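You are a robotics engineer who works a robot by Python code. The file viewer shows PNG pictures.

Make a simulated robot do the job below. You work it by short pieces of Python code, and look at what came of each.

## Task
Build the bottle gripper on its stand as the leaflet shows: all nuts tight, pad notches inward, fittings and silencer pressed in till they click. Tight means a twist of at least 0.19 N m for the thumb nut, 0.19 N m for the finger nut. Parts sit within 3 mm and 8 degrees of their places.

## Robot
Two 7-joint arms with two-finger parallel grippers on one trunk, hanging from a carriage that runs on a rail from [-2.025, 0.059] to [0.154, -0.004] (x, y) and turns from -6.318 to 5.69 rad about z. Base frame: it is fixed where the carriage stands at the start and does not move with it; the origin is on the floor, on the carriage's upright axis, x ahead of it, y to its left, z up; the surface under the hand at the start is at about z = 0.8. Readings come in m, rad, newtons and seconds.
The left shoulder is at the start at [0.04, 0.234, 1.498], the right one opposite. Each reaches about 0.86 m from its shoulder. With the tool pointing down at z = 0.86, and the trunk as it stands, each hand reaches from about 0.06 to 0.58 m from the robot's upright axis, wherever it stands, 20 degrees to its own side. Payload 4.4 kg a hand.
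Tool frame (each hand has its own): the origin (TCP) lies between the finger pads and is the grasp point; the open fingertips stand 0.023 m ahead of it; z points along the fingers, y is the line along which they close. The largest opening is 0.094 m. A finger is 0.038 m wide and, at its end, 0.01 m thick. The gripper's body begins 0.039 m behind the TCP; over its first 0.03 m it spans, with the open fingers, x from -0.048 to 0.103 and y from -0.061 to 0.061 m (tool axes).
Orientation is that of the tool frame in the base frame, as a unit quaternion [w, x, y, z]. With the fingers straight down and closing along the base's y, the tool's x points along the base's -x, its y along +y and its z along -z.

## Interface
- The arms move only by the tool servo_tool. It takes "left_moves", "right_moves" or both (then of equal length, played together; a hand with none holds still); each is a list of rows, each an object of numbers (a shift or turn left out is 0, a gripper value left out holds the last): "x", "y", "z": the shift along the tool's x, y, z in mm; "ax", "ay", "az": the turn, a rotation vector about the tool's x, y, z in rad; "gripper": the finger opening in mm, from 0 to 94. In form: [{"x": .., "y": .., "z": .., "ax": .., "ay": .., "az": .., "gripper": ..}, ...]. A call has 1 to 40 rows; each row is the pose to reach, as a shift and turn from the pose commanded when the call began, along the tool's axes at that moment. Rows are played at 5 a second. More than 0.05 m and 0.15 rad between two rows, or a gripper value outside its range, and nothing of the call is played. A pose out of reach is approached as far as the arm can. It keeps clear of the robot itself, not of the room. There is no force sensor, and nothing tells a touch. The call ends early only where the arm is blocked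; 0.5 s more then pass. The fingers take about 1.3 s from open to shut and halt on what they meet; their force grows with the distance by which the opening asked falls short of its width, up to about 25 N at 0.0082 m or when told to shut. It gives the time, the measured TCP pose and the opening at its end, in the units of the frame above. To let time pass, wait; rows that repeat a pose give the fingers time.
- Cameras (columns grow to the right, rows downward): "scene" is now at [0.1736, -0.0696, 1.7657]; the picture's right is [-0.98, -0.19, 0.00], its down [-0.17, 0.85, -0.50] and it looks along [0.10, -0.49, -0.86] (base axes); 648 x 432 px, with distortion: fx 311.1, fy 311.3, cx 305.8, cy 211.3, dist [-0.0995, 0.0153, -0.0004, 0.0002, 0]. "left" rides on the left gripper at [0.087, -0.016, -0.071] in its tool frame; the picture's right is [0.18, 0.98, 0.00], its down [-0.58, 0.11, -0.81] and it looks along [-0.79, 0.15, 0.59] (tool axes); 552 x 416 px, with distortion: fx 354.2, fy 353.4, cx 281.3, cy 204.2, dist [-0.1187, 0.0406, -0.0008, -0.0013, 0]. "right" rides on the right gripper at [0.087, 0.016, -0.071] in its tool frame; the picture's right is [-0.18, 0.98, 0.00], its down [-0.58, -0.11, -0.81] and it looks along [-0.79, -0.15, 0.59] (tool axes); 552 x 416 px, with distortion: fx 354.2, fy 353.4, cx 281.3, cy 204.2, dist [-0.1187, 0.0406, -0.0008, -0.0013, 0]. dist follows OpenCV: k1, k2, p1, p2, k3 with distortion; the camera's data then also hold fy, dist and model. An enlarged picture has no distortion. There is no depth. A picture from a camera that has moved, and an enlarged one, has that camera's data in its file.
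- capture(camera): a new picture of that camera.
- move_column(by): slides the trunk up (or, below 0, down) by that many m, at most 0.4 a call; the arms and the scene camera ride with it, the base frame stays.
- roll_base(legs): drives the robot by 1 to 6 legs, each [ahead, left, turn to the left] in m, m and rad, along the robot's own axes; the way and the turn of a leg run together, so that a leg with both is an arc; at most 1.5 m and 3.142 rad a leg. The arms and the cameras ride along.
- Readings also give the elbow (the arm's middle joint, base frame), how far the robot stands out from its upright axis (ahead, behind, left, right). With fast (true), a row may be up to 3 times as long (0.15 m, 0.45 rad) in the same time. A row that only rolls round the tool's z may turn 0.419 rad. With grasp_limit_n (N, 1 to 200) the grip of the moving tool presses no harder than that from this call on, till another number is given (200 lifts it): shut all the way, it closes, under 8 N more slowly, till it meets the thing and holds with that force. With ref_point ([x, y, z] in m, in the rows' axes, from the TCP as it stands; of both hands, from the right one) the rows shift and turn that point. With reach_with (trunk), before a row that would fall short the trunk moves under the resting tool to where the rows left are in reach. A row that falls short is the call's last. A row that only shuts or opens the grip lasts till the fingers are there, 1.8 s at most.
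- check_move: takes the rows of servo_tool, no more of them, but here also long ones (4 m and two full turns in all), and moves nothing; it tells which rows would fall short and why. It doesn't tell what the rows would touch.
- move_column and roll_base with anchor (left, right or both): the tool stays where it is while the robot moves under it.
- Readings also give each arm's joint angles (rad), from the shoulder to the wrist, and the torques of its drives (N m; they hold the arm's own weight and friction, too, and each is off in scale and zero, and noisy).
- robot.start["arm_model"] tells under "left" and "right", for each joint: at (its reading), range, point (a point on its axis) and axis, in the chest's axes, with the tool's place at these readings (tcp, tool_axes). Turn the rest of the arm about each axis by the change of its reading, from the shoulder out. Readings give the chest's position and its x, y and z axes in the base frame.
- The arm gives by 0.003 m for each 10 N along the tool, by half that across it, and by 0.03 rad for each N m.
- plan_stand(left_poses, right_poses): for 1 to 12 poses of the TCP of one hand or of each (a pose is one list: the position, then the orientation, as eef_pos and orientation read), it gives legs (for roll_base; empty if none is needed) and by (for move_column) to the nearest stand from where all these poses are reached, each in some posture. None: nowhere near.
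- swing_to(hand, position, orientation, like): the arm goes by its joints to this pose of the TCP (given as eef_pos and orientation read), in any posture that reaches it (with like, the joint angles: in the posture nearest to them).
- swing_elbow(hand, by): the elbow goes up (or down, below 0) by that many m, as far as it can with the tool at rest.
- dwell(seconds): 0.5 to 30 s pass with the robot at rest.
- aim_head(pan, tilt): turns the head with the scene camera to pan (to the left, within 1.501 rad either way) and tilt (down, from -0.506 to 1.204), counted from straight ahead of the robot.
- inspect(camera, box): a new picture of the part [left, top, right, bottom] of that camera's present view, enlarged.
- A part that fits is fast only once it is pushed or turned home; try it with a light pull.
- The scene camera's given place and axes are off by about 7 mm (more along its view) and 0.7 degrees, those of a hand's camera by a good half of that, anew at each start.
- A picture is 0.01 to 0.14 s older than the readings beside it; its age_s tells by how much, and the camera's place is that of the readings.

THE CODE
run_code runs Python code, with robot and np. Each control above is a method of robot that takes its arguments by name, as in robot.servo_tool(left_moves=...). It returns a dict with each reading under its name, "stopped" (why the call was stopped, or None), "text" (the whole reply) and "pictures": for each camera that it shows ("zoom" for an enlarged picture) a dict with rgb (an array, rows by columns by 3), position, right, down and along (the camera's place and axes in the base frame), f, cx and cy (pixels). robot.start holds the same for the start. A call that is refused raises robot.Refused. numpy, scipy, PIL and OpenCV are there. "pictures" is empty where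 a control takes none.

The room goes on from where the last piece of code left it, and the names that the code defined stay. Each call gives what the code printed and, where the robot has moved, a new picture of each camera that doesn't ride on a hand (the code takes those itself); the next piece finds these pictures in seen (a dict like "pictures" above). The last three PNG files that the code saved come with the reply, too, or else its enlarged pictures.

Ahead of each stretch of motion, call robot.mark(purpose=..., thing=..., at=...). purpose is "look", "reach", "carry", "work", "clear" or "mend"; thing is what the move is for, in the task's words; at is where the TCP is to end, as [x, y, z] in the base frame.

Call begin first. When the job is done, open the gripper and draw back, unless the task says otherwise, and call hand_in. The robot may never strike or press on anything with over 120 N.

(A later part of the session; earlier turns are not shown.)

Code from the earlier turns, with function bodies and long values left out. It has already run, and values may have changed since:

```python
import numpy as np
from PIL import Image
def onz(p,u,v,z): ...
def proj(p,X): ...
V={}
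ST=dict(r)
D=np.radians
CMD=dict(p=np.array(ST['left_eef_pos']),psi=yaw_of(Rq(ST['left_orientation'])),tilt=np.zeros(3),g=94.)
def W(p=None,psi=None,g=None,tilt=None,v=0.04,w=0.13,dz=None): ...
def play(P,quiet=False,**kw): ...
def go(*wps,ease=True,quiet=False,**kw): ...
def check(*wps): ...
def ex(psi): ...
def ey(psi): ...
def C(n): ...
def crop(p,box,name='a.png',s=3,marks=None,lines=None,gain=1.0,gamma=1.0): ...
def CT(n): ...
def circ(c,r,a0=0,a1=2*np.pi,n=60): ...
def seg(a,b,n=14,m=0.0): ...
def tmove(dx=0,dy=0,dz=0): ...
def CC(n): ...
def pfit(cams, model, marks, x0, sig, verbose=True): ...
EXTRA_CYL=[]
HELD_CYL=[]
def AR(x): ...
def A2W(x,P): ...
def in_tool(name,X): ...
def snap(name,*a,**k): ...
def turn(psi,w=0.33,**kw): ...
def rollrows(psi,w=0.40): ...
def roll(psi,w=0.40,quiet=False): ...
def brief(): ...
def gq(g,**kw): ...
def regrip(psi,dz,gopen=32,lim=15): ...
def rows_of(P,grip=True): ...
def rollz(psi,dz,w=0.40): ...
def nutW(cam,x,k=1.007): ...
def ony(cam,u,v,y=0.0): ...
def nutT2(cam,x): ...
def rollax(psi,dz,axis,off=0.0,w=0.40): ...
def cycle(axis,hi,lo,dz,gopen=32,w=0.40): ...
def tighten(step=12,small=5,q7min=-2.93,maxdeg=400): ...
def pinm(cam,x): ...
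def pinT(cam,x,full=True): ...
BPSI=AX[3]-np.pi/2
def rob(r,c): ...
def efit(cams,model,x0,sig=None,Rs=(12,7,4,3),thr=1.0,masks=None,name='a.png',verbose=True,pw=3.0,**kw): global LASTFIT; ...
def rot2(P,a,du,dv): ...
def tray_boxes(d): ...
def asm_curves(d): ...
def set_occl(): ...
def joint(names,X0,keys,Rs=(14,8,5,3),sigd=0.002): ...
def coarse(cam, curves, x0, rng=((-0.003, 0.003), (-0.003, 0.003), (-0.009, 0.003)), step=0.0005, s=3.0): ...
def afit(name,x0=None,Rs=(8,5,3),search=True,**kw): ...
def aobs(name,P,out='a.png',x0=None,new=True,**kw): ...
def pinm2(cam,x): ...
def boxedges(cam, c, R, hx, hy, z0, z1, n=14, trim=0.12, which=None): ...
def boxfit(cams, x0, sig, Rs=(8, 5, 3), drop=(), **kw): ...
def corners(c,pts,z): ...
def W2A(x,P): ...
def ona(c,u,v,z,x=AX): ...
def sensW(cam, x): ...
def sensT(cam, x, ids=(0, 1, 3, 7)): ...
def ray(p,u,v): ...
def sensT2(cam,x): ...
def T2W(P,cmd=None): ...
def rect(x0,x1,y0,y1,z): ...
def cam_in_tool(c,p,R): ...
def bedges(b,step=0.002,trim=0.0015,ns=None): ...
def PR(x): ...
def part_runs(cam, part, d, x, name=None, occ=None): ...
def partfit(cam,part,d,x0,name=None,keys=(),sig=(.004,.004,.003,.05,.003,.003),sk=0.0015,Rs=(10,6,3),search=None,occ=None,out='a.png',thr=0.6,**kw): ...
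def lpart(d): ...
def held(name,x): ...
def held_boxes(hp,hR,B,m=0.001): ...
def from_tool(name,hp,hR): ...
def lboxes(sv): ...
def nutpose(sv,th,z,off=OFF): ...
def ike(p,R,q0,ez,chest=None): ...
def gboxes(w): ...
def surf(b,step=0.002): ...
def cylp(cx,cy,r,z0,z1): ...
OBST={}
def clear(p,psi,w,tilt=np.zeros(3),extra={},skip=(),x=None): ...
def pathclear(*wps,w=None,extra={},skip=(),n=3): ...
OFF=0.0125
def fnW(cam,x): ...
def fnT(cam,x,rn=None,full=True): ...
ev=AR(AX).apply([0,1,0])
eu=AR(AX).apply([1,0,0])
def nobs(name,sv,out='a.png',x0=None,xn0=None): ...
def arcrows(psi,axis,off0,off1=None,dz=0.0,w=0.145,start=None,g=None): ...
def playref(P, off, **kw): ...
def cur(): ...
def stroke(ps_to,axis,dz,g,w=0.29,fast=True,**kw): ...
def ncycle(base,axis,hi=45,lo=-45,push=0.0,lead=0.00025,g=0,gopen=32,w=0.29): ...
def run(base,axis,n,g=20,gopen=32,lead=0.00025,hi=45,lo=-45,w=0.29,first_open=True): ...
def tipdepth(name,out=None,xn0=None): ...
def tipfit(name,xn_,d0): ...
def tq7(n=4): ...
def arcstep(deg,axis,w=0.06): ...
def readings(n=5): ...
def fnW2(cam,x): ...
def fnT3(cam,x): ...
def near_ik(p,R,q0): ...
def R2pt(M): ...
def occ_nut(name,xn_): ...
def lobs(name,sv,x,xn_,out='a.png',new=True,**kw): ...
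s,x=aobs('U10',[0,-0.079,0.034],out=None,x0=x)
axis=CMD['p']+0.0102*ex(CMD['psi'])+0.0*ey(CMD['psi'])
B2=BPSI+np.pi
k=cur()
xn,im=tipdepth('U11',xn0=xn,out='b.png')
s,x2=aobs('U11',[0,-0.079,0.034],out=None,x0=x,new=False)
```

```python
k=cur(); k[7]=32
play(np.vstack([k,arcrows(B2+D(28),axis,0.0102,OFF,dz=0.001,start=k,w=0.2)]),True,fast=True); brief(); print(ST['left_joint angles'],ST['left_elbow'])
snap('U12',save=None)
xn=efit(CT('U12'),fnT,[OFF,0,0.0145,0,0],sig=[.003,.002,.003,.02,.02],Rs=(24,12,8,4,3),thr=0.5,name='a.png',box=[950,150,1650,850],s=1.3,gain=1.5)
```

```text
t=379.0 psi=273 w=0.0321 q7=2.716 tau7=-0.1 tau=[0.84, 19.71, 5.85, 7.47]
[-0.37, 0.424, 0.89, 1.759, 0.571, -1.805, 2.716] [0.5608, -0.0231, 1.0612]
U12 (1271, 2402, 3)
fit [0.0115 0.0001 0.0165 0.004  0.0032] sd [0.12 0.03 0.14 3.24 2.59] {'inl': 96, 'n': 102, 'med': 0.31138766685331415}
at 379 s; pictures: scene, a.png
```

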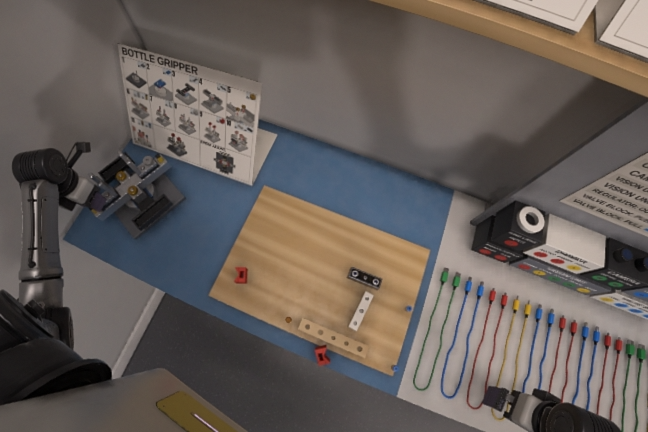

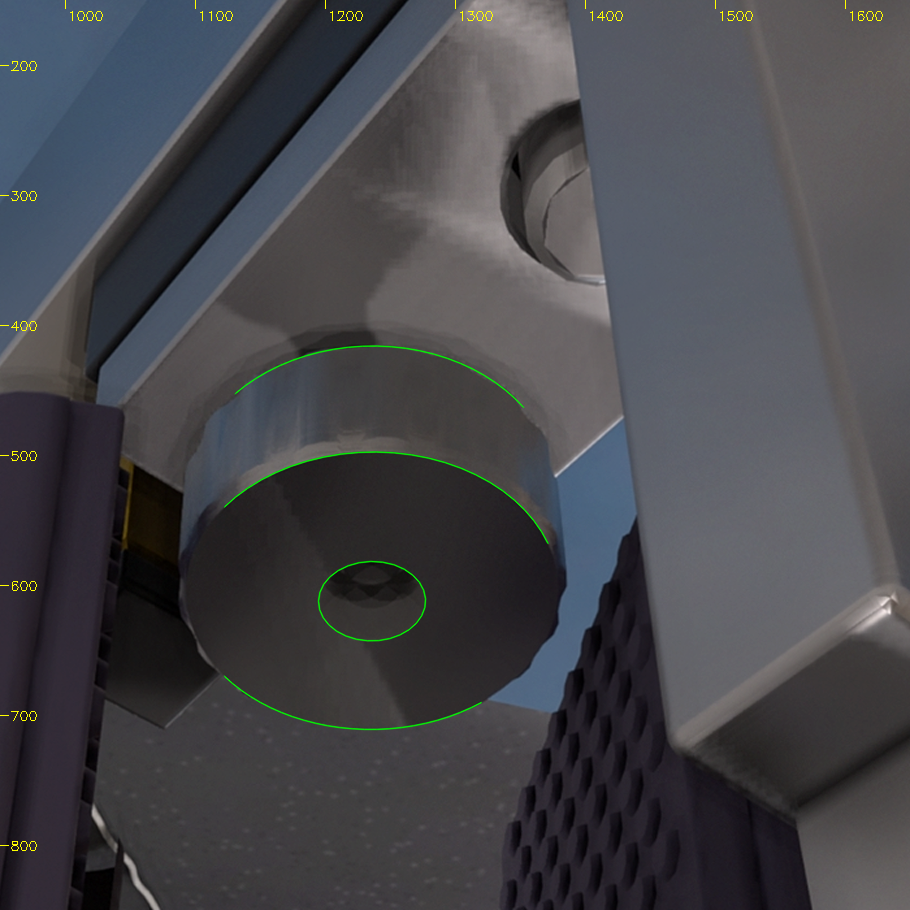

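```python
axis=axis-0.0004*ex(CMD['psi'])
go(W(tmove(-0.0004,0,0.002),v=0.004),quiet=True)
IM=[]; DEG=70; dt=-0.0038
tq=run(B2,axis,2,hi=28,lo=-45,w=0.26,first_open=False); DEG+=146
xn,im=tipdepth('U13',xn0=xn+[0.0005,0,-0.002,0,0]); IM.append(im); print(DEG,xn[:3]*1000,round(tq,2),ST['left_elbow'])
tq=run(B2,axis,2,hi=28,lo=-45,w=0.26); DEG+=146
xn,im=tipdepth('U13',xn0=xn); IM.append(im); print(DEG,xn[:3]*1000,round(tq,2),ST['left_elbow'])
Image.fromarray(np.hstack(IM)).save('a.png'); crop('U13',[300,0,1900,1271],'b.png',0.7,gain=1.4)
```

```text
t=385.5 psi=200 w=0.0228 q7=1.677 tau7=-0.16 tau=[-3.13, 20.92, 9.97, 4.01]
U13 (1271, 2402, 3)
216 [11.3366 -0.1046 13.6135] 0.08 [0.639, 0.0018, 1.1304]
  t=393.2 psi=200 w=0.0229 q7=1.672 tau7=-0.11 tau=[-2.54, 20.92, 9.69, 5.18]
U13 (1271, 2402, 3)
362 [12.0423 -0.0676 13.1417] 0.03 [0.6405, 0.002, 1.1315]
at 393 s; pictures: scene, a.png, b.png
```

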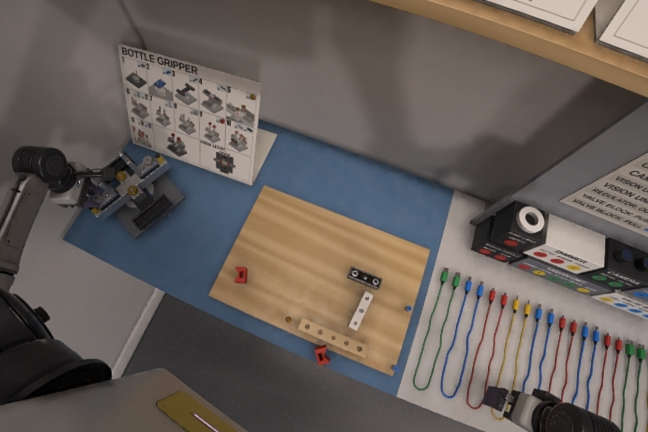

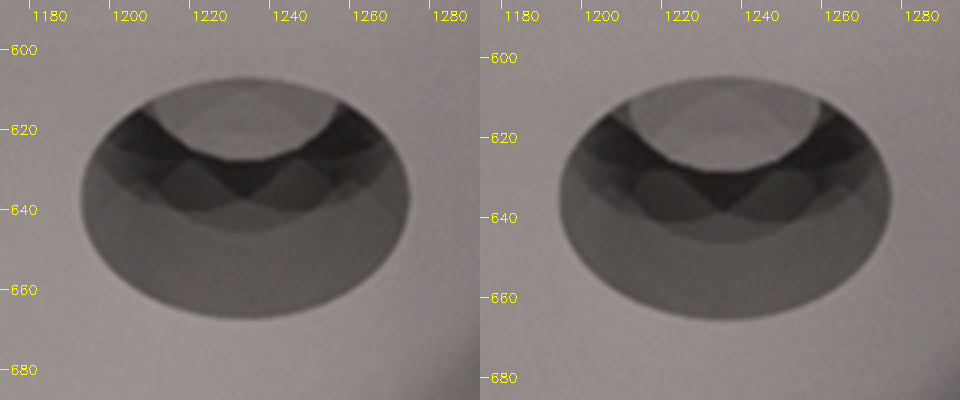

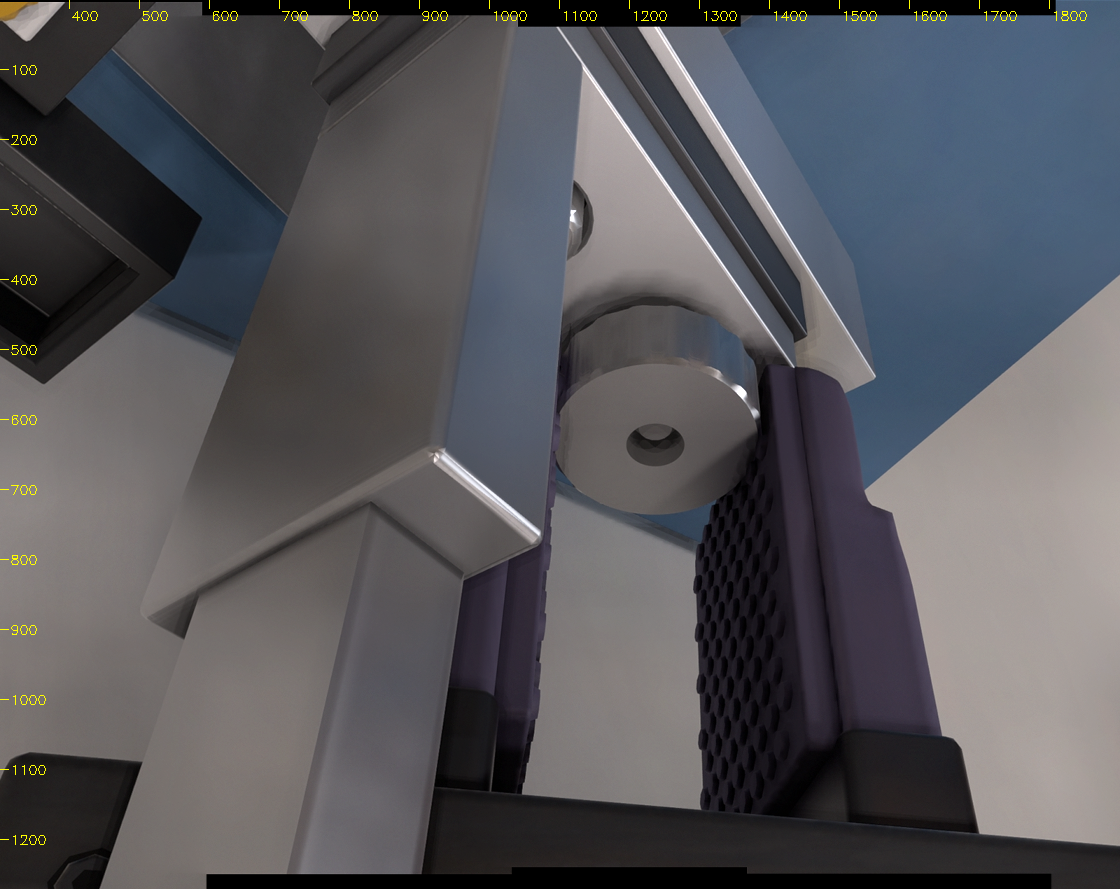

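```python
def tipfar(name,xn_,d0):
    m=lambda c,y:[circ(xn_[:3]+[0,0,-y[0]],0.00205,D(125),D(225),16)]
    y=efit(CT(name),m,[d0],sig=[.001],Rs=(4,3,2),thr=0.3,name=None,verbose=False); return y[0]
dt=tipfar('U13',xn,-0.003); print('tip',dt*1000); IM=[]
for i in range(5):
    tq=run(B2,axis,2,hi=28,lo=-45,w=0.26,lead=0.00018); DEG+=146
    xn,im=tipdepth('U13',xn0=xn); IM.append(im); d1=tipfar('U13',xn,dt+0.0004); print(DEG,xn[:3]*1000,round(tq,2),'tip',round(d1*1000,2)); adv=d1-dt; dt=d1
    if tq>0.16 or adv<0.0002 or xn[2]<0.0122: break
Image.fromarray(np.hstack(IM[-3:])).save('a.png')
```

```text
tip -3.047569333153714
  t=400.8 psi=200 w=0.0229 q7=1.682 tau7=-0.1 tau=[-3.16, 20.5, 9.37, 4.44]
U13 (1271, 2402, 3)
508 [11.3666 -0.1185 13.3905] 0.02 tip -2.65
  t=408.2 psi=200 w=0.0229 q7=1.689 tau7=-0.1 tau=[-3.02, 19.92, 9.25, 4.47]
U13 (1271, 2402, 3)
654 [11.8947 -0.0928 14.0832] 0.02 tip -2.29
  t=415.8 psi=200 w=0.0228 q7=1.696 tau7=0.0 tau=[-1.08, 19.77, 9.19, 5.9]
U13 (1271, 2402, 3)
800 [11.925  -0.0294 13.5409] -0.08 tip -1.92
  t=423.4 psi=200 w=0.0228 q7=1.698 tau7=-0.13 tau=[-2.11, 20.57, 9.64, 4.97]
U13 (1271, 2402, 3)
946 [12.2792 -0.1002 13.3406] 0.05 tip -1.53
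  t=431.1 psi=200 w=0.0229 q7=1.703 tau7=-0.11 tau=[-3.04, 19.28, 9.88, 4.56]
U13 (1271, 2402, 3)
1092 [11.4647 -0.0857 13.9885] 0.03 tip -1.17
at 431 s; pictures: scene, a.png
```

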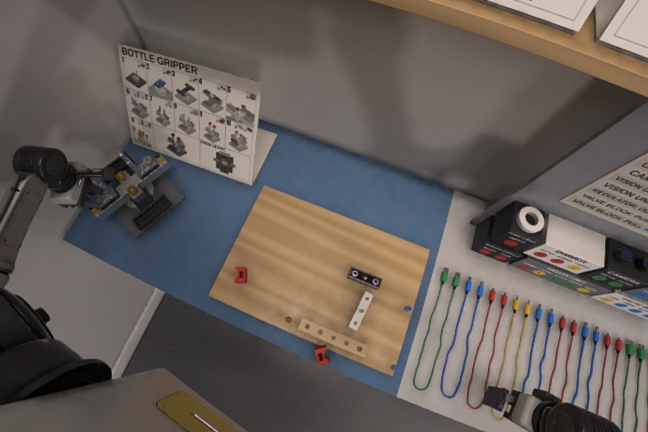

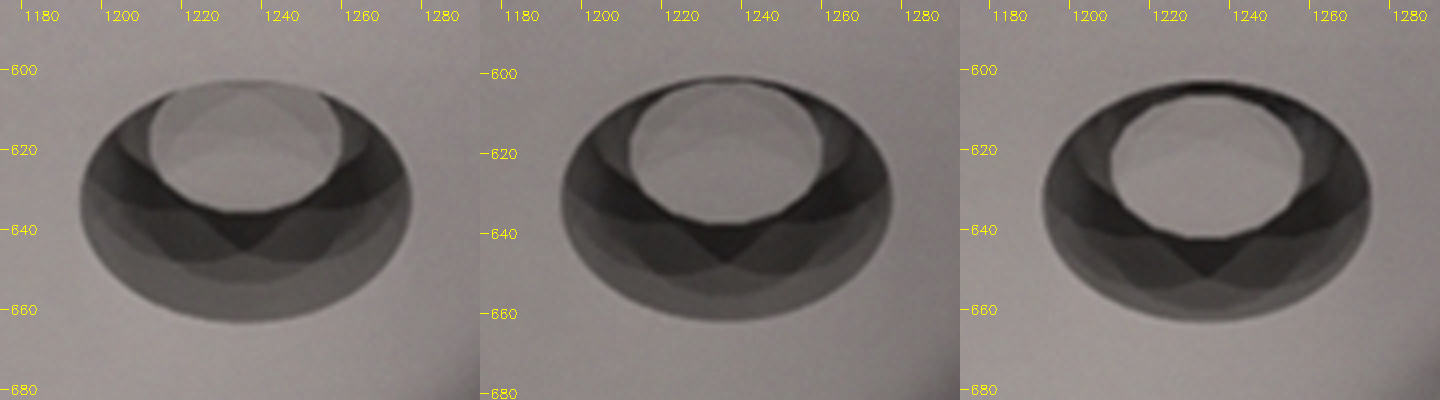

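```python
IM=[]
for n in (2,2,1,1):
    tq=run(B2,axis,n,hi=28,lo=-45,w=0.26,lead=0.0002); DEG+=73*n
    xn,im=tipdepth('U13',xn0=xn); IM.append(im); d1=tipfit('U13',xn,dt+0.00019*n); print(DEG,xn[:3]*1000,round(tq,2),'tip',round(d1*1000,2)); adv=d1-dt; dt=d1
    if tq>0.16 or adv<0.00008*n or dt>-0.00013: break
Image.fromarray(np.hstack(IM[-3:])).save('a.png')
```

```text
t=438.7 psi=200 w=0.0228 q7=1.702 tau7=-0.12 tau=[-2.32, 20.15, 9.1, 4.67]
U13 (1271, 2402, 3)
1238 [11.7313 -0.1309 14.2966] 0.04 tip -0.74
  t=446.3 psi=200 w=0.0228 q7=1.703 tau7=-0.12 tau=[-2.15, 20.3, 10.67, 6.07]
U13 (1271, 2402, 3)
1384 [12.2971 -0.0921 13.5231] 0.04 tip -0.35
  t=450.6 psi=200 w=0.0243 q7=1.707 tau7=-0.13 tau=[-2.08, 20.17, 9.77, 4.37]
U13 (1271, 2402, 3)
1457 [12.0345 -0.0733 14.2918] 0.05 tip -0.15
  t=454.6 psi=200 w=0.0226 q7=1.716 tau7=-0.16 tau=[-2.49, 21.86, 10.64, 4.55]
U13 (1271, 2402, 3)
1530 [11.0964 -0.1222 13.5705] 0.08 tip 0.01
at 455 s; pictures: scene, a.png
```

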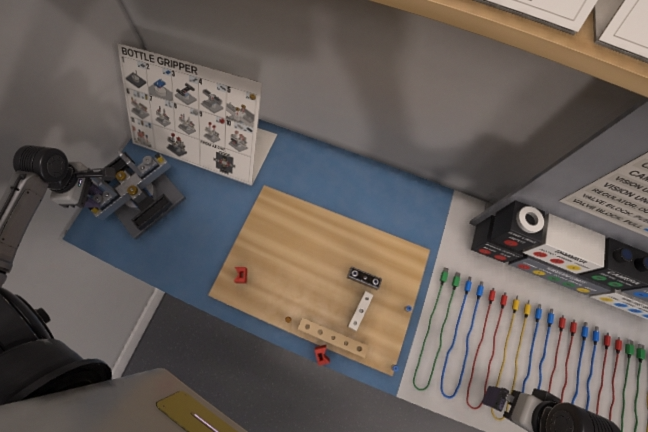

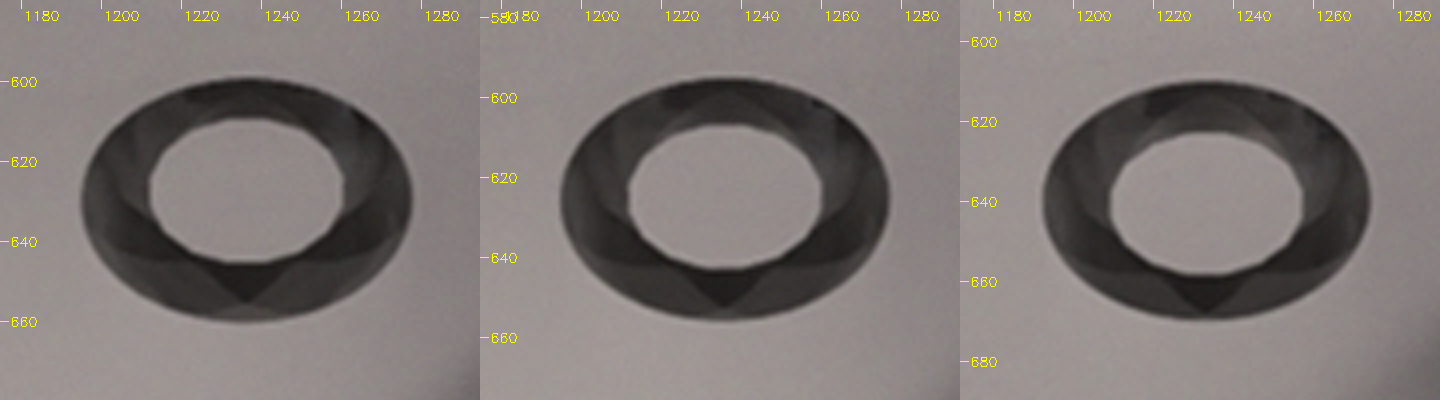

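```python
stroke(B2,axis,0,32,w=0.26); gq(0); brief(); w0=ST['left_gripper_width']; H=[]
while CMD['psi']>B2-D(40):
    arcstep(8 if (not H or H[-1]<0.16) else 5,axis); H.append(round(tq7(),2))
    if (len(H)>1 and H[-1]+H[-2]>0.72) or H[-1]>0.48 or ST['left_gripper_width']-w0>0.0011: break
print(H)
```

```text
t=457.2 psi=245 w=0.0223 q7=2.379 tau7=-0.03 tau=[-0.93, 20.52, 8.09, 6.48]
  t=458.2 psi=237 w=0.0223 q7=2.262 tau7=-0.14 tau=[-1.9, 20.56, 8.04, 5.75]
  t=459.1 psi=229 w=0.0223 q7=2.147 tau7=-0.32 tau=[-2.75, 20.38, 8.33, 6.12]
  t=460.0 psi=224 w=0.0223 q7=2.073 tau7=-0.29 tau=[-1.94, 20.41, 8.49, 4.82]
  t=460.7 psi=219 w=0.0223 q7=2.009 tau7=-0.4 tau=[-2.43, 20.52, 8.86, 5.35]
  t=461.4 psi=214 w=0.0223 q7=1.936 tau7=-0.46 tau=[-2.51, 21.18, 9.64, 5.17]
  t=462.0 psi=209 w=0.0225 q7=1.868 tau7=-0.57 tau=[-2.55, 20.55, 8.79, 4.97]
[0.06, 0.24, 0.21, 0.32, 0.38, 0.49]
at 462 s; pictures: scene
```

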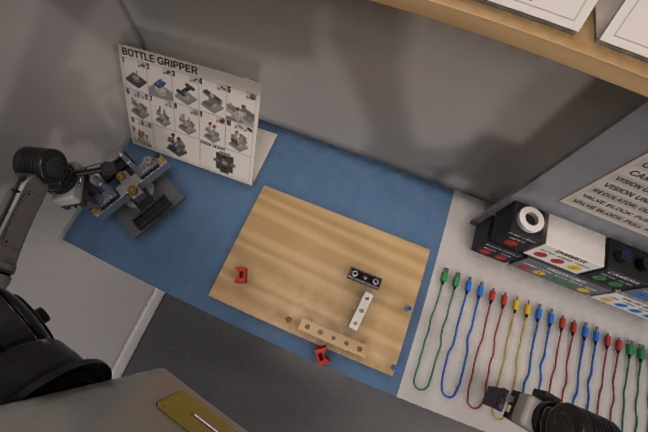

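```python
OBST['fnut-1']=cylp(0,-0.079,0.0125,0.022,0.034); EXTRA_CYL.append(((0,-0.079),0.0128,(0.019,0.0342))); HELD_CYL[:]=[]
snap('SI',[95,150,430,385],6,'scene',save=None); c=C('SI')
PA=np.array([0.328,-0.283,0.835]); PB=np.array([0.072,-0.177,0.828]); ims=[]
for P in (PA,PB):
    q=proj(c,P[None])[0]; ims.append(crop(c,[q[0]-85,q[1]-85,q[0]+85,q[1]+85],None,4,gain=1.4))
Image.fromarray(np.hstack([i[:670,:670] for i in ims])).save('a.png')
for n in V:
    if V[n]['rgb'].shape[1]!=2402: continue
    cc=C(n); o=[]
    for S in (PA,PB):
        q=proj(cc,S[None])[0]; d=(S-cc['position'])@cc['along']
        o.append((q.round().tolist(),round(np.linalg.norm(S-cc['position']),3)) if d>0 and 20<q[0]<2380 and 20<q[1]<1150 else None)
    if any(o): print(n,o)
```

```text
SI (1528, 2176, 3)
LC [([1592.0, 935.0], np.float64(0.226)), None]
LS [([1484.0, 1109.0], np.float64(0.435)), None]
Q1 [([2162.0, 1121.0], np.float64(0.273)), ([133.0, 356.0], np.float64(0.162))]
S1 [([1076.0, 823.0], np.float64(0.269)), None]
S2 [([1076.0, 1103.0], np.float64(0.236)), None]
T1 [([2367.0, 965.0], np.float64(0.235)), None]
U1 [None, ([155.0, 420.0], np.float64(0.152))]
U2 [None, ([44.0, 553.0], np.float64(0.142))]
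U4 [None, ([642.0, 211.0], np.float64(0.212))]
at 462 s; pictures: a.png
```

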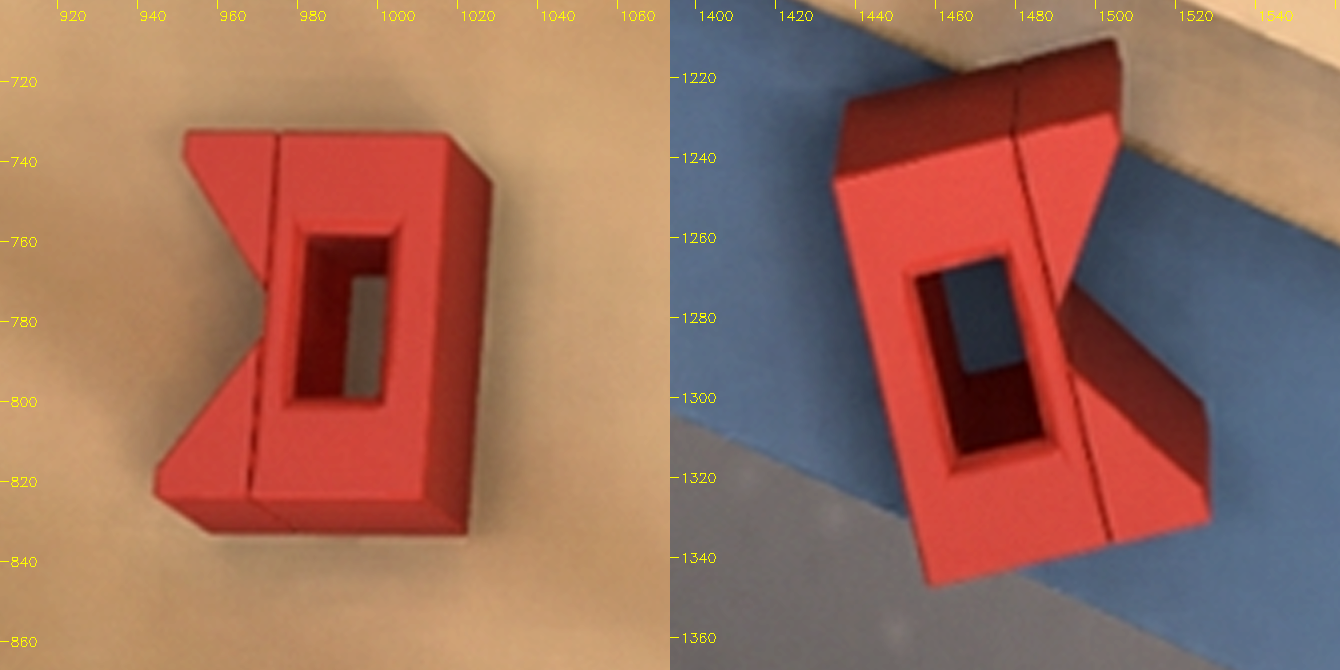

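```python
PD=dict(b=0.009,f=0.009,n=0.019,w=0.019,h=0.028,sx=0.0043,sy=0.0083,c=0.0014,v0=0.0025,v1=0.0165)
def ppart(d):
    # origin: slot centre on the TOP face; +X toward the notch; z up
    h=d['h']; w=d['w']; out=[(-d['b'],-w),(d['n'],-w),(d['n'],-d['v1']),(d['f'],-d['v0']),(d['f'],d['v0']),(d['n'],d['v1']),(d['n'],w),(-d['b'],w)]
    cs=[]
    for i in range(8):
        a,b=out[i],out[(i+1)%8]; n={0:16,1:0,2:10,3:0,4:10,5:0,6:16,7:20}[i]
        if n:
            for z in (0,-h): cs.append(seg([*a,z],[*b,z],n,0.08))
        if i in (0,1,6,7): cs.append(seg([*a,-h],[*a,0],16,0.08))
    X,Y=d['sx'],d['sy']; c_=d['c']
    for (a,b) in [((-X,-Y),(X,-Y)),((X,-Y),(X,Y)),((X,Y),(-X,Y)),((-X,Y),(-X,-Y))]: cs.append(seg([*a,-c_],[*b,-c_],8,0.15))
    B=[((-d['b'],d['f']),(-w,-Y-c_),(-h,0)),((-d['b'],d['f']),(Y+c_,w),(-h,0)),((-d['b'],-X-c_),(-w,w),(-h,0)),((X+c_,d['f']),(-w,w),(-h,0)),((-d['b'],d['f']),(-w,w),(-h,-c_-0.0005))]
    for s in (1,-1):
        for k in range(1,9):
            f=k/8; B.append(((d['f']-0.001,d['f']+(d['n']-d['f'])*f),tuple(sorted((s*(d['v0']+(d['v1']-d['v0'])*f),s*w))),(-h,0)))
    return cs,B,[]
c=C('SI')
Pa=corners(c,[(952,732),(1017.5,733),(1011.5,824),(944,823.5)],0.836); Pb=corners(c,[(1434.5,1245),(1505,1228),(1529,1331),(1458,1347.5)],0.829)
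sa=onz(c,991,780,0.836); sb=onz(c,1471,1289,0.829); print(sa,sb)
ya=np.arctan2(*(Pa[0]+Pa[3]-Pa[1]-Pa[2])[[1,0]]); yb=np.arctan2(*(Pb[1]+Pb[2]-Pb[0]-Pb[3])[[1,0]]); print(np.degrees([ya,yb]))
K=('b','n','w','h','sx','sy','v0','v1')
xa,da=partfit(c,ppart,PD,[*sa,ya,0,0],keys=K,sig=(.002,.002,.0003,.05,.001,.001),Rs=(5,3,2),gain=1.3,out='a.png')
xb,db=partfit(c,ppart,PD,[*sb,yb,0,0],keys=K,sig=(.002,.002,.0003,.05,.001,.001),Rs=(5,3,2),gain=1.3,out=None)
xu,du=partfit(CC('U4'),ppart,db,xb,'U4',keys=K,sig=(.003,.003,.003,.05,.003,.003),Rs=(8,5,3),search=((-.004,.004),)*3,gain=1.3,out='b.png')
```

```text
centre [ 0.333  -0.2844  0.836 ] sides [27.6 37.8 27.9 38. ] dirs [-159.8  111.1   20.6  -69.4]
centre [ 0.0715 -0.1771  0.829 ] sides [28.2 37.  27.9 36.7] dirs [-146.7  124.    32.6  -55.5]
[ 0.3289 -0.285   0.836 ] [ 0.0751 -0.1751  0.829 ]
[  20.3893 -147.0469]
fit [ 0.329  -0.2858  0.836   0.363  -0.      0.      0.0095  0.0182  0.019   0.0281  0.0048  0.0086  0.0029  0.0161] sd [0.11 0.07 0.1  3.91 0.33 0.33 0.13 0.22 0.06 0.38 0.12 0.13 0.32 0.35] {'inl': 186, 'n': 188, 'med': 0.24512340882189265}
{'b': 9.55, 'n': 18.2, 'w': 18.99, 'h': 28.14, 'sx': 4.77, 'sy': 8.56, 'v0': 2.95, 'v1': 16.11}
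fit [ 0.0749 -0.1748  0.829  -2.554  -0.      0.      0.0095  0.0192  0.0184  0.0279  0.0045  0.0082  0.0034  0.0175] sd [0.09 0.07 0.1  3.2  0.33 0.33 0.11 0.18 0.06 0.49 0.1  0.09 0.28 0.31] {'inl': 177, 'n': 197, 'med': 0.3901995188246511}
{'b': 9.46, 'n': 19.2, 'w': 18.37, 'h': 27.92, 'sx': 4.47, 'sy': 8.21, 'v0': 3.43, 'v1': 17.52}
fit [ 0.0758 -0.1708  0.8251 -2.5275 -0.0001 -0.0001  0.0097  0.0197  0.0181  0.0282  0.0044  0.008   0.0033  0.0171] sd [0.27 0.48 0.76 2.21 0.99 0.99 0.15 0.17 0.09 0.23 0.09 0.06 0.17 0.21] {'inl': 63, 'n': 149, 'med': 0.9597833037661179}
{'b': 9.72, 'n': 19.65, 'w': 18.07, 'h': 28.17, 'sx': 4.39, 'sy': 8.02, 'v0': 3.3, 'v1': 17.11}
at 462 s; pictures: a.png, b.png
```

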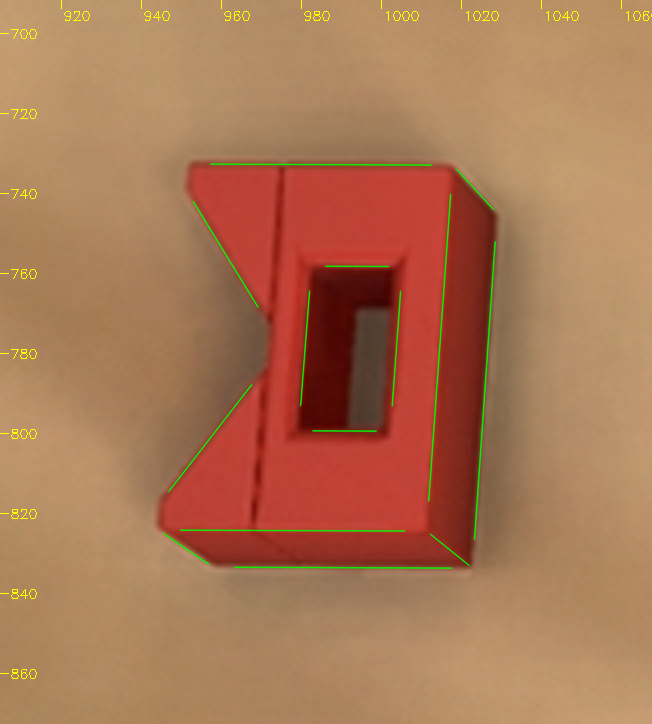

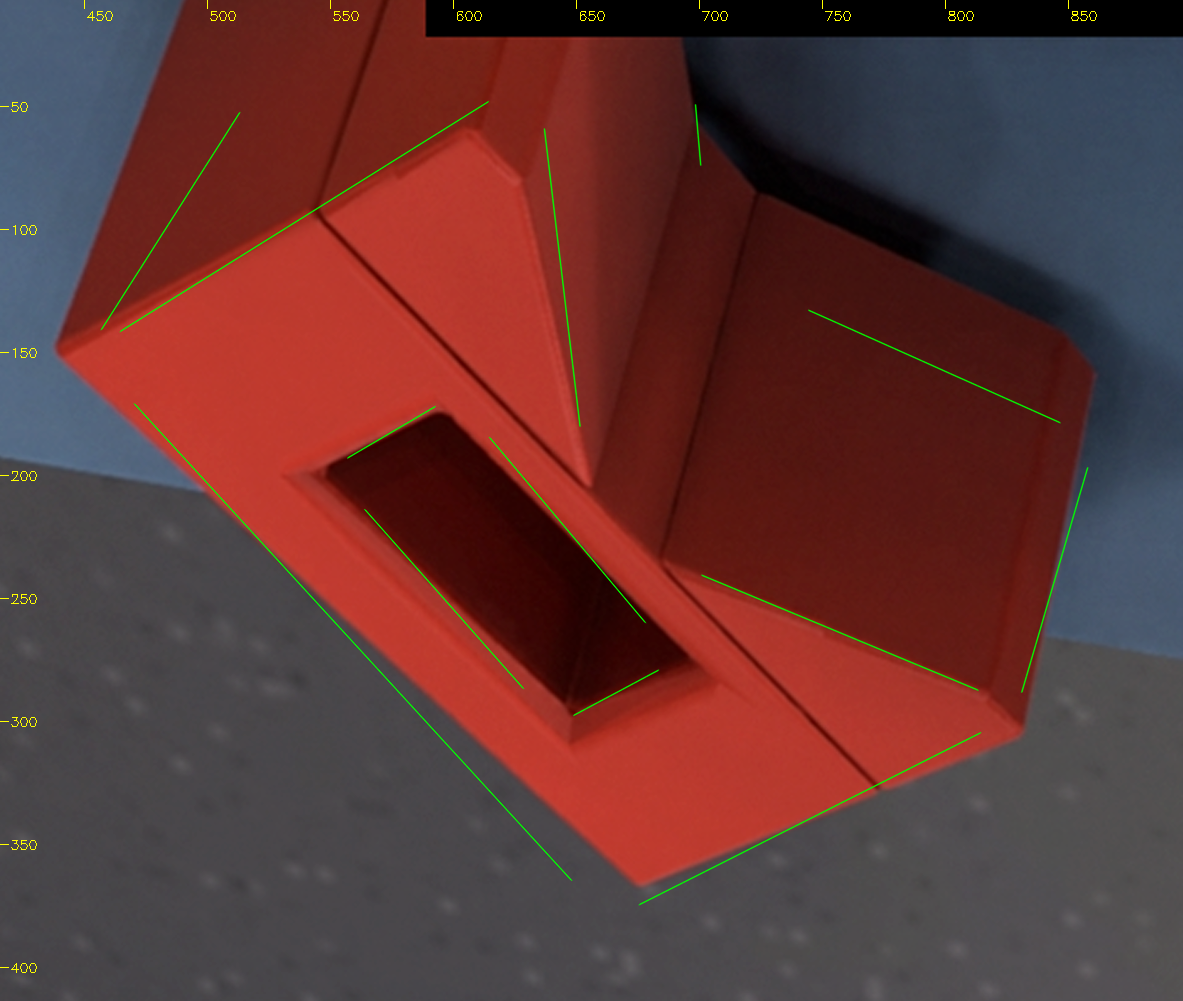

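```python
PD.update(b=0.0095,f=0.0085,n=0.0185,w=0.019,h=0.028,sx=0.0044,sy=0.0084,v0=0.003,v1=0.0165)
def cornersT(cam,x):
    d=PD; L=[(-d['b'],-d['w'],0),(-d['b'],d['w'],0),(d['n'],-d['w'],0),(d['n'],d['w'],0),(d['n'],-d['w'],-d['h']),(d['f'],d['v0'],0),(d['f'],-d['v0'],0),(d['f'],-d['v0'],-d['h'])]
    return [(PR(x).apply(l)+x[:3])[None] for l in L]
cu=CC('U4')
for i,p_ in enumerate(cornersT(cu,xu)): print(i,proj(cu,p_).round())
```

```text
0 [[669. 385.]]
1 [[446. 142.]]
2 [[825. 306.]]
3 [[616.  35.]]
4 [[857. 198.]]
5 [[651. 194.]]
6 [[685. 235.]]
7 [[730. 128.]]
at 462 s; pictures: none, as the robot has not moved
```

```python
mk=[(0,(676,367)),(1,(437,148)),(2,(833,306)),(3,(609,57)),(4,(861,160)),(5,(655,205)),(6,(685,236)),(7,(722,85))]
xb=pfit(cu,cornersT,mk,xu,[.01,.01,.01,.3,.5,.5])
xb,db=partfit(cu,ppart,PD,xb,'U4',keys=('b','n','h','sx','sy','v0','v1','f'),sig=(.003,.003,.003,.05,.1,.1),Rs=(8,5,3),gain=1.3,out='a.png')
print('tilt deg',np.degrees(np.linalg.norm(xb[4:6])))
for n in ('U1','Q1'):
    x_,_=partfit(CC(n),ppart,db,xb,n,sig=(.003,.003,.003,.05,.05,.05),Rs=(10,6,3),search=((-.005,.005),)*3,gain=1.3,out='b.png' if n=='Q1' else None)
for l in [(-db['b'],-.019),(-db['b'],.019),(db['n'],-.019),(db['n'],.019)]: print((PR(xb).apply([*l,-db['h']])+xb[:3]).round(4))
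x_,_=partfit(C('SI'),ppart,db,xb,sig=(.003,.003,.001,.05,.02,.02),Rs=(6,4,2),search=((-.004,.004),(-.004,.004),(0,0)),out=None)
xa,_=partfit(C('SI'),ppart,db,[*xa[:2],0.808+db['h'],*xa[3:]],sig=(.003,.003,.0003,.05,.002,.002),Rs=(6,4,2),out=None)
```

```text
pfit [ 0.074  -0.1738  0.83   -2.5442 -0.2066 -0.0073] sd [0.26 0.46 0.78 5.55 7.77 7.11] res [-1.6  0.4 -0.4  0.2 -0.2 -1.2  0.5  0.5 -0.1 -3.3 -3.5 -3.7  2.4  2.4  3.6  2.2]
fit [ 0.0743 -0.1735  0.8296 -2.5366 -0.2014 -0.0011  0.0093  0.0184  0.0279  0.0044  0.0081  0.0026  0.0158  0.0091] sd [0.1  0.15 0.24 1.95 3.41 3.93 0.07 0.1  0.17 0.05 0.05 0.41 0.21 0.3 ] {'inl': 134, 'n': 141, 'med': 0.15563053048609188}
{'b': 9.33, 'n': 18.44, 'h': 27.93, 'sx': 4.43, 'sy': 8.12, 'v0': 2.6, 'v1': 15.83, 'f': 9.07}
tilt deg 11.53789255338245
fit [ 0.0752 -0.1746  0.8306 -2.5287 -0.2007 -0.0003] sd [0.07 0.11 0.11 2.48 1.94 1.57] {'inl': 83, 'n': 100, 'med': 0.5319920497378385}
fit [ 0.0722 -0.1749  0.8307 -2.5429 -0.2221  0.0184] sd [0.06 0.07 0.09 2.13 2.23 1.81] {'inl': 90, 'n': 116, 'med': 0.22978740736063957}
[ 0.0712 -0.1586  0.798 ]
[ 0.0928 -0.1892  0.8043]
[ 0.0484 -0.1741  0.8012]
[ 0.07   -0.2047  0.8074]
fit [ 0.0753 -0.1745  0.8296 -2.547  -0.2089  0.0055] sd [0.06 0.06 0.33 3.24 3.53 4.05] {'inl': 173, 'n': 178, 'med': 0.29590965816086034}
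fit [ 0.3288 -0.286   0.8359  0.3656 -0.      0.    ] sd [0.06 0.05 0.1  3.66 0.66 0.66] {'inl': 181, 'n': 188, 'med': 0.29586839361901063}
at 462 s; pictures: a.png, b.png
```

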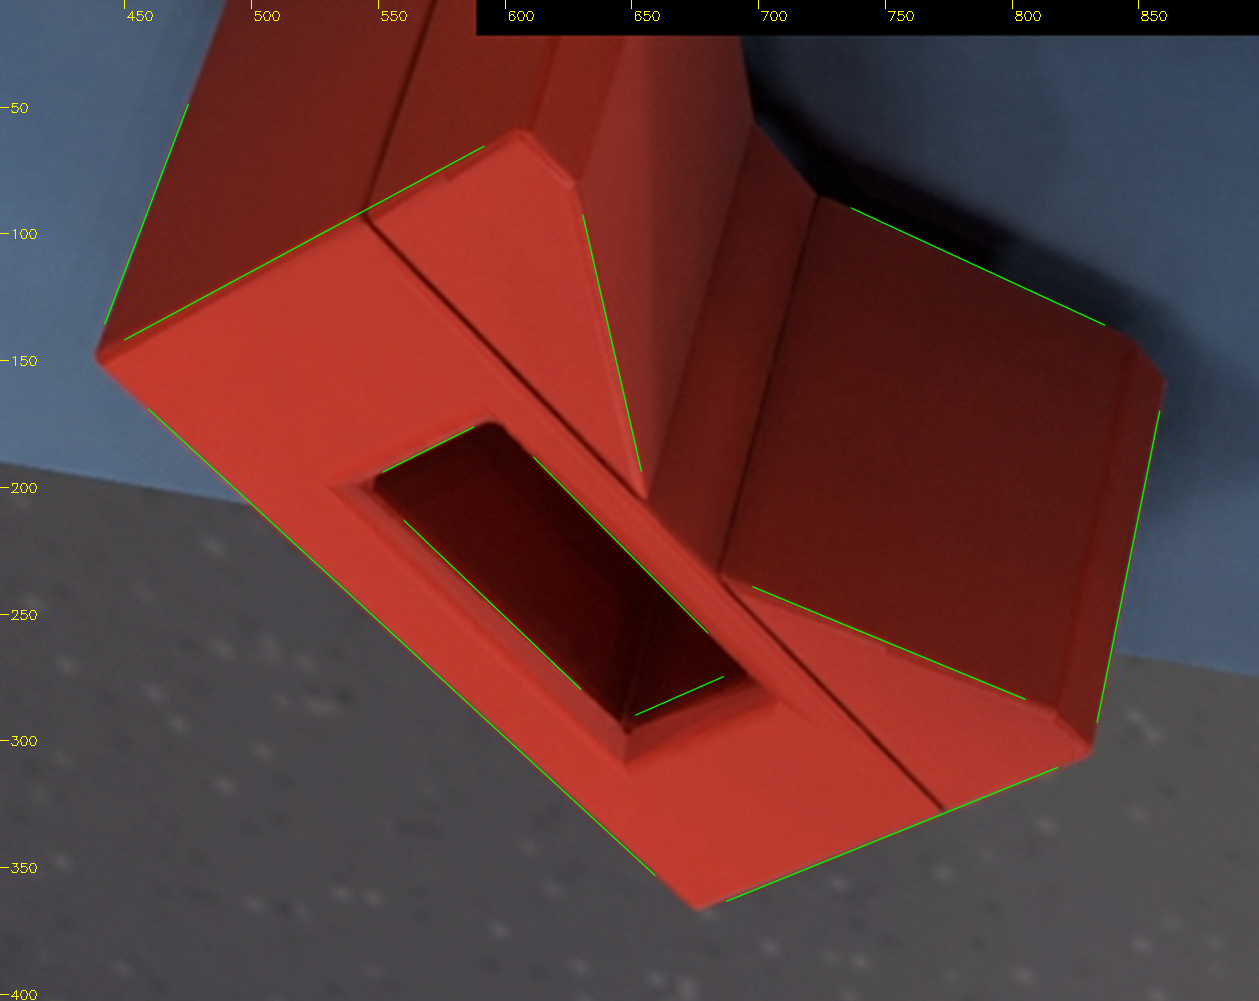

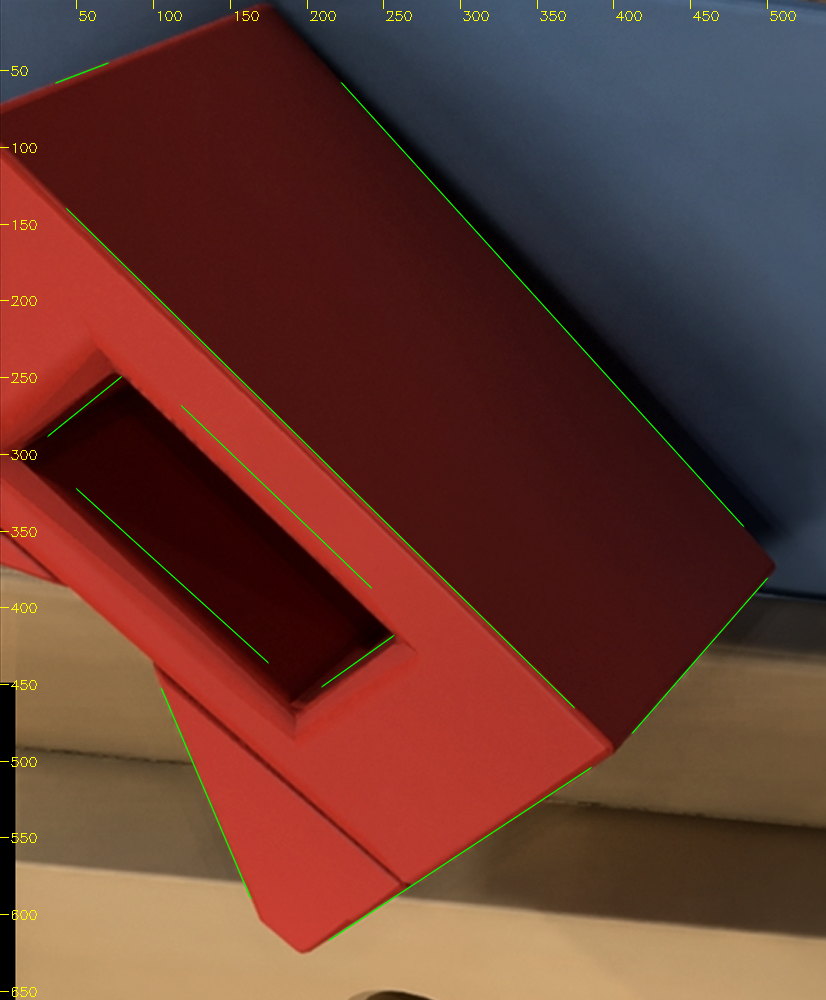

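```python
PD.update(db); XB=np.array([0.0745,-0.1745,0.830,-2.54,-0.205,0.0])
robot.mark(purpose='clear',thing='finger nut',at=[float(a) for a in CMD['p']-0.018*ev+[0,0,0.05]])
gq(36); brief()
p=CMD['p'].copy(); ps=xa[3]
tg=np.array([xa[0],xa[1],0.874])
path=[W(p-0.003*ev+[0,0,0.016],v=0.02),W(p-0.02*ev+0.012*eu+[0,0,0.04],v=0.03),W(p-0.025*ev+0.07*eu+[0,0,0.05],psi=D(190),v=0.04,w=0.14),W([0.44,-0.275,0.95],psi=D(75),g=54,v=0.048,w=0.14),W([tg[0]+0.01,tg[1],0.892],psi=ps,v=0.048,w=0.14),W(tg,v=0.02)]
pathclear(*path); check(*path)
```

```text
t=462.7 psi=209 w=0.0362 q7=1.85 tau7=-0.11 tau=[-2.15, 20.34, 8.46, 6.13]
((np.float64(3.7), 'tip+1', 'fnut-1'), 0, [0.743, -0.305, 0.946])
((np.float64(4.1), 'tip+1', 'fnut-1'), 0, [0.743, -0.305, 0.949])
((np.float64(4.8), 'tip+1', 'fnut-1'), 0, [0.743, -0.304, 0.953])
28 every row is in reach
at 463 s; pictures: scene
```

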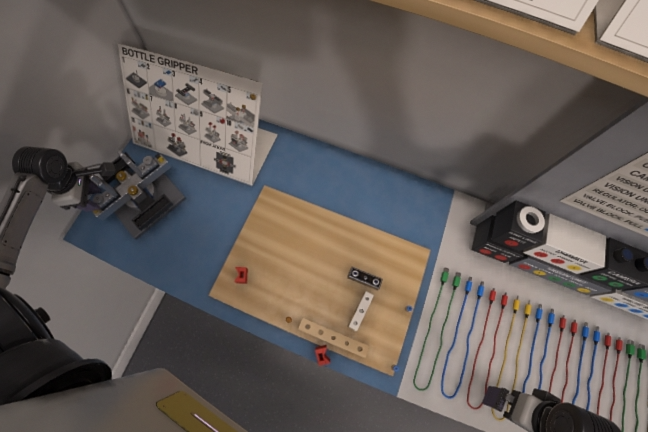

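```python
robot.mark(purpose='reach',thing='pad',at=[float(tg[0]),float(tg[1]),0.842])
go(*path); print(ST['left_elbow'])
snap('W1',save=None); cam=CC('W1')
xp,dp=partfit(cam,ppart,PD,xa,'W1',keys=('b','n','h','sx','sy','v0','v1'),sig=(.004,.004,.002,.05,.003,.003),Rs=(10,6,3),search=((-.004,.004),)*3,gain=1.3)
print(in_tool('W1',xp[:3])*1000,np.degrees(xp[3]))
```

```text
t=468.9 pos=[ 0.3289 -0.2858  0.8735] err_mm=[ 0.07  0.21 -0.48] psi=20.9 dpsi=0.21 tilt=[-0.0028 -0.0031] w=0.0534
   q=[-0.087, 0.775, -0.782, 2.129, 0.447, -1.482, -0.077] tau=[5.61, 11.58, 5.01, 8.39, 0.11, 0.09, -0.01] stop=None
[0.6121, -0.1365, 1.0926]
W1 (1271, 2402, 3)
fit [ 0.3268 -0.286   0.8355  0.3591  0.0002  0.0003  0.0093  0.0186  0.0273  0.0046  0.0083  0.0026  0.0159] sd [0.08 0.04 0.1  1.35 0.89 0.96 0.05 0.1  0.09 0.04 0.04 0.1  0.14] {'inl': 149, 'n': 159, 'med': 0.17096666574175148}
{'b': 9.29, 'n': 18.57, 'h': 27.35, 'sx': 4.56, 'sy': 8.35, 'v0': 2.6, 'v1': 15.89}
[-1.8494 -0.6463 38.5173] 20.574288736924064
at 469 s; pictures: scene, a.png
```

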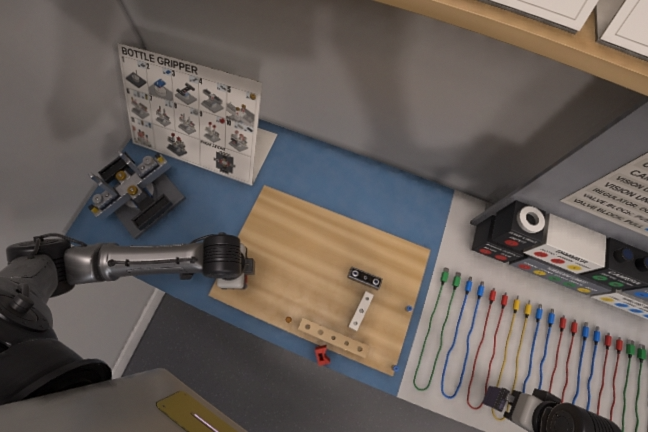

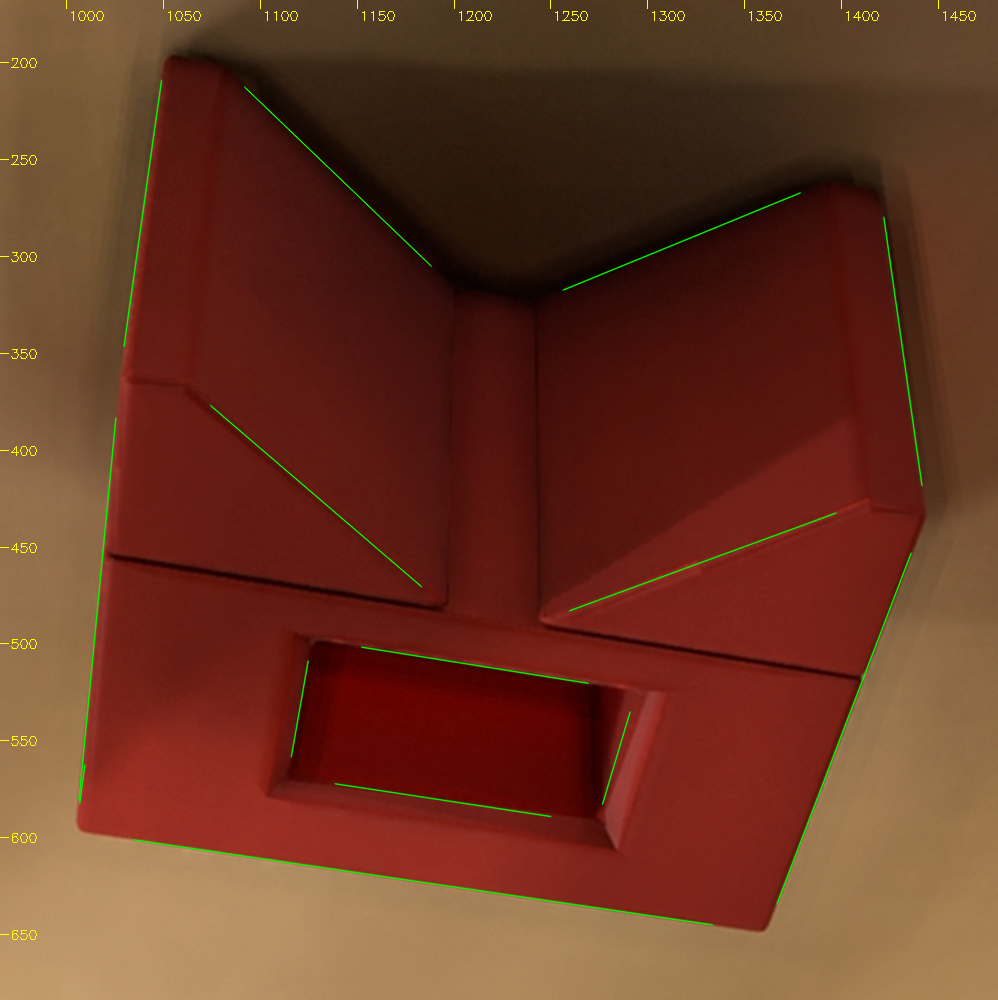

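```python
Q=np.array([PR(xp).inv().apply(onz(cam,*q,xp[2])-xp[:3]) for q in [(1117,493),(1310,524),(1285,607),(1103,578)]]); print((Q*1000).round(2),Q.mean(0)*1000)
PD.update(dp)
t=in_tool('W1',xp[:3]); d=t-[0,0,0.006]
go(W(tmove(d[0]*0.8,d[1]*0.8,0.012),psi=xp[3],v=0.025),W(tmove(d[0]*0.8,d[1]*0.8,d[2]),v=0.02),quiet=True)
gq(0); brief()
snap('W2',save=None)
xp,_=partfit(CC('W2'),ppart,PD,xp,'W2',sig=(.004,.004,.002,.05,.01,.01),Rs=(10,6,3),search=((-.003,.003),)*3,gain=1.5)
hp,hR=held('W2',xp); print(hp*1000,hR.as_matrix().round(4))
```

```text
[[ 6.    9.4  -0.  ]
 [ 5.99 -9.58  0.  ]
 [-5.04 -9.67  0.  ]
 [-4.83  9.37 -0.  ]] [ 0.5296 -0.121   0.0002]
  t=470.7 psi=21 w=0.0377 q7=-0.108 tau7=-0.06 tau=[6.08, 10.47, 4.65, 7.89]
W2 (1271, 2402, 3)
fit [ 0.3259 -0.2865  0.8362  0.3634  0.0042 -0.0032] sd [0.08 0.05 0.08 2.2  1.89 1.23] {'inl': 90, 'n': 96, 'med': 0.22398827439469654}
[-1.3846 -0.0394  5.3072] [[ 1.     -0.0043 -0.0045]
 [-0.0043 -1.      0.0028]
 [-0.0045 -0.0028 -1.    ]]
at 471 s; pictures: scene, a.png
```

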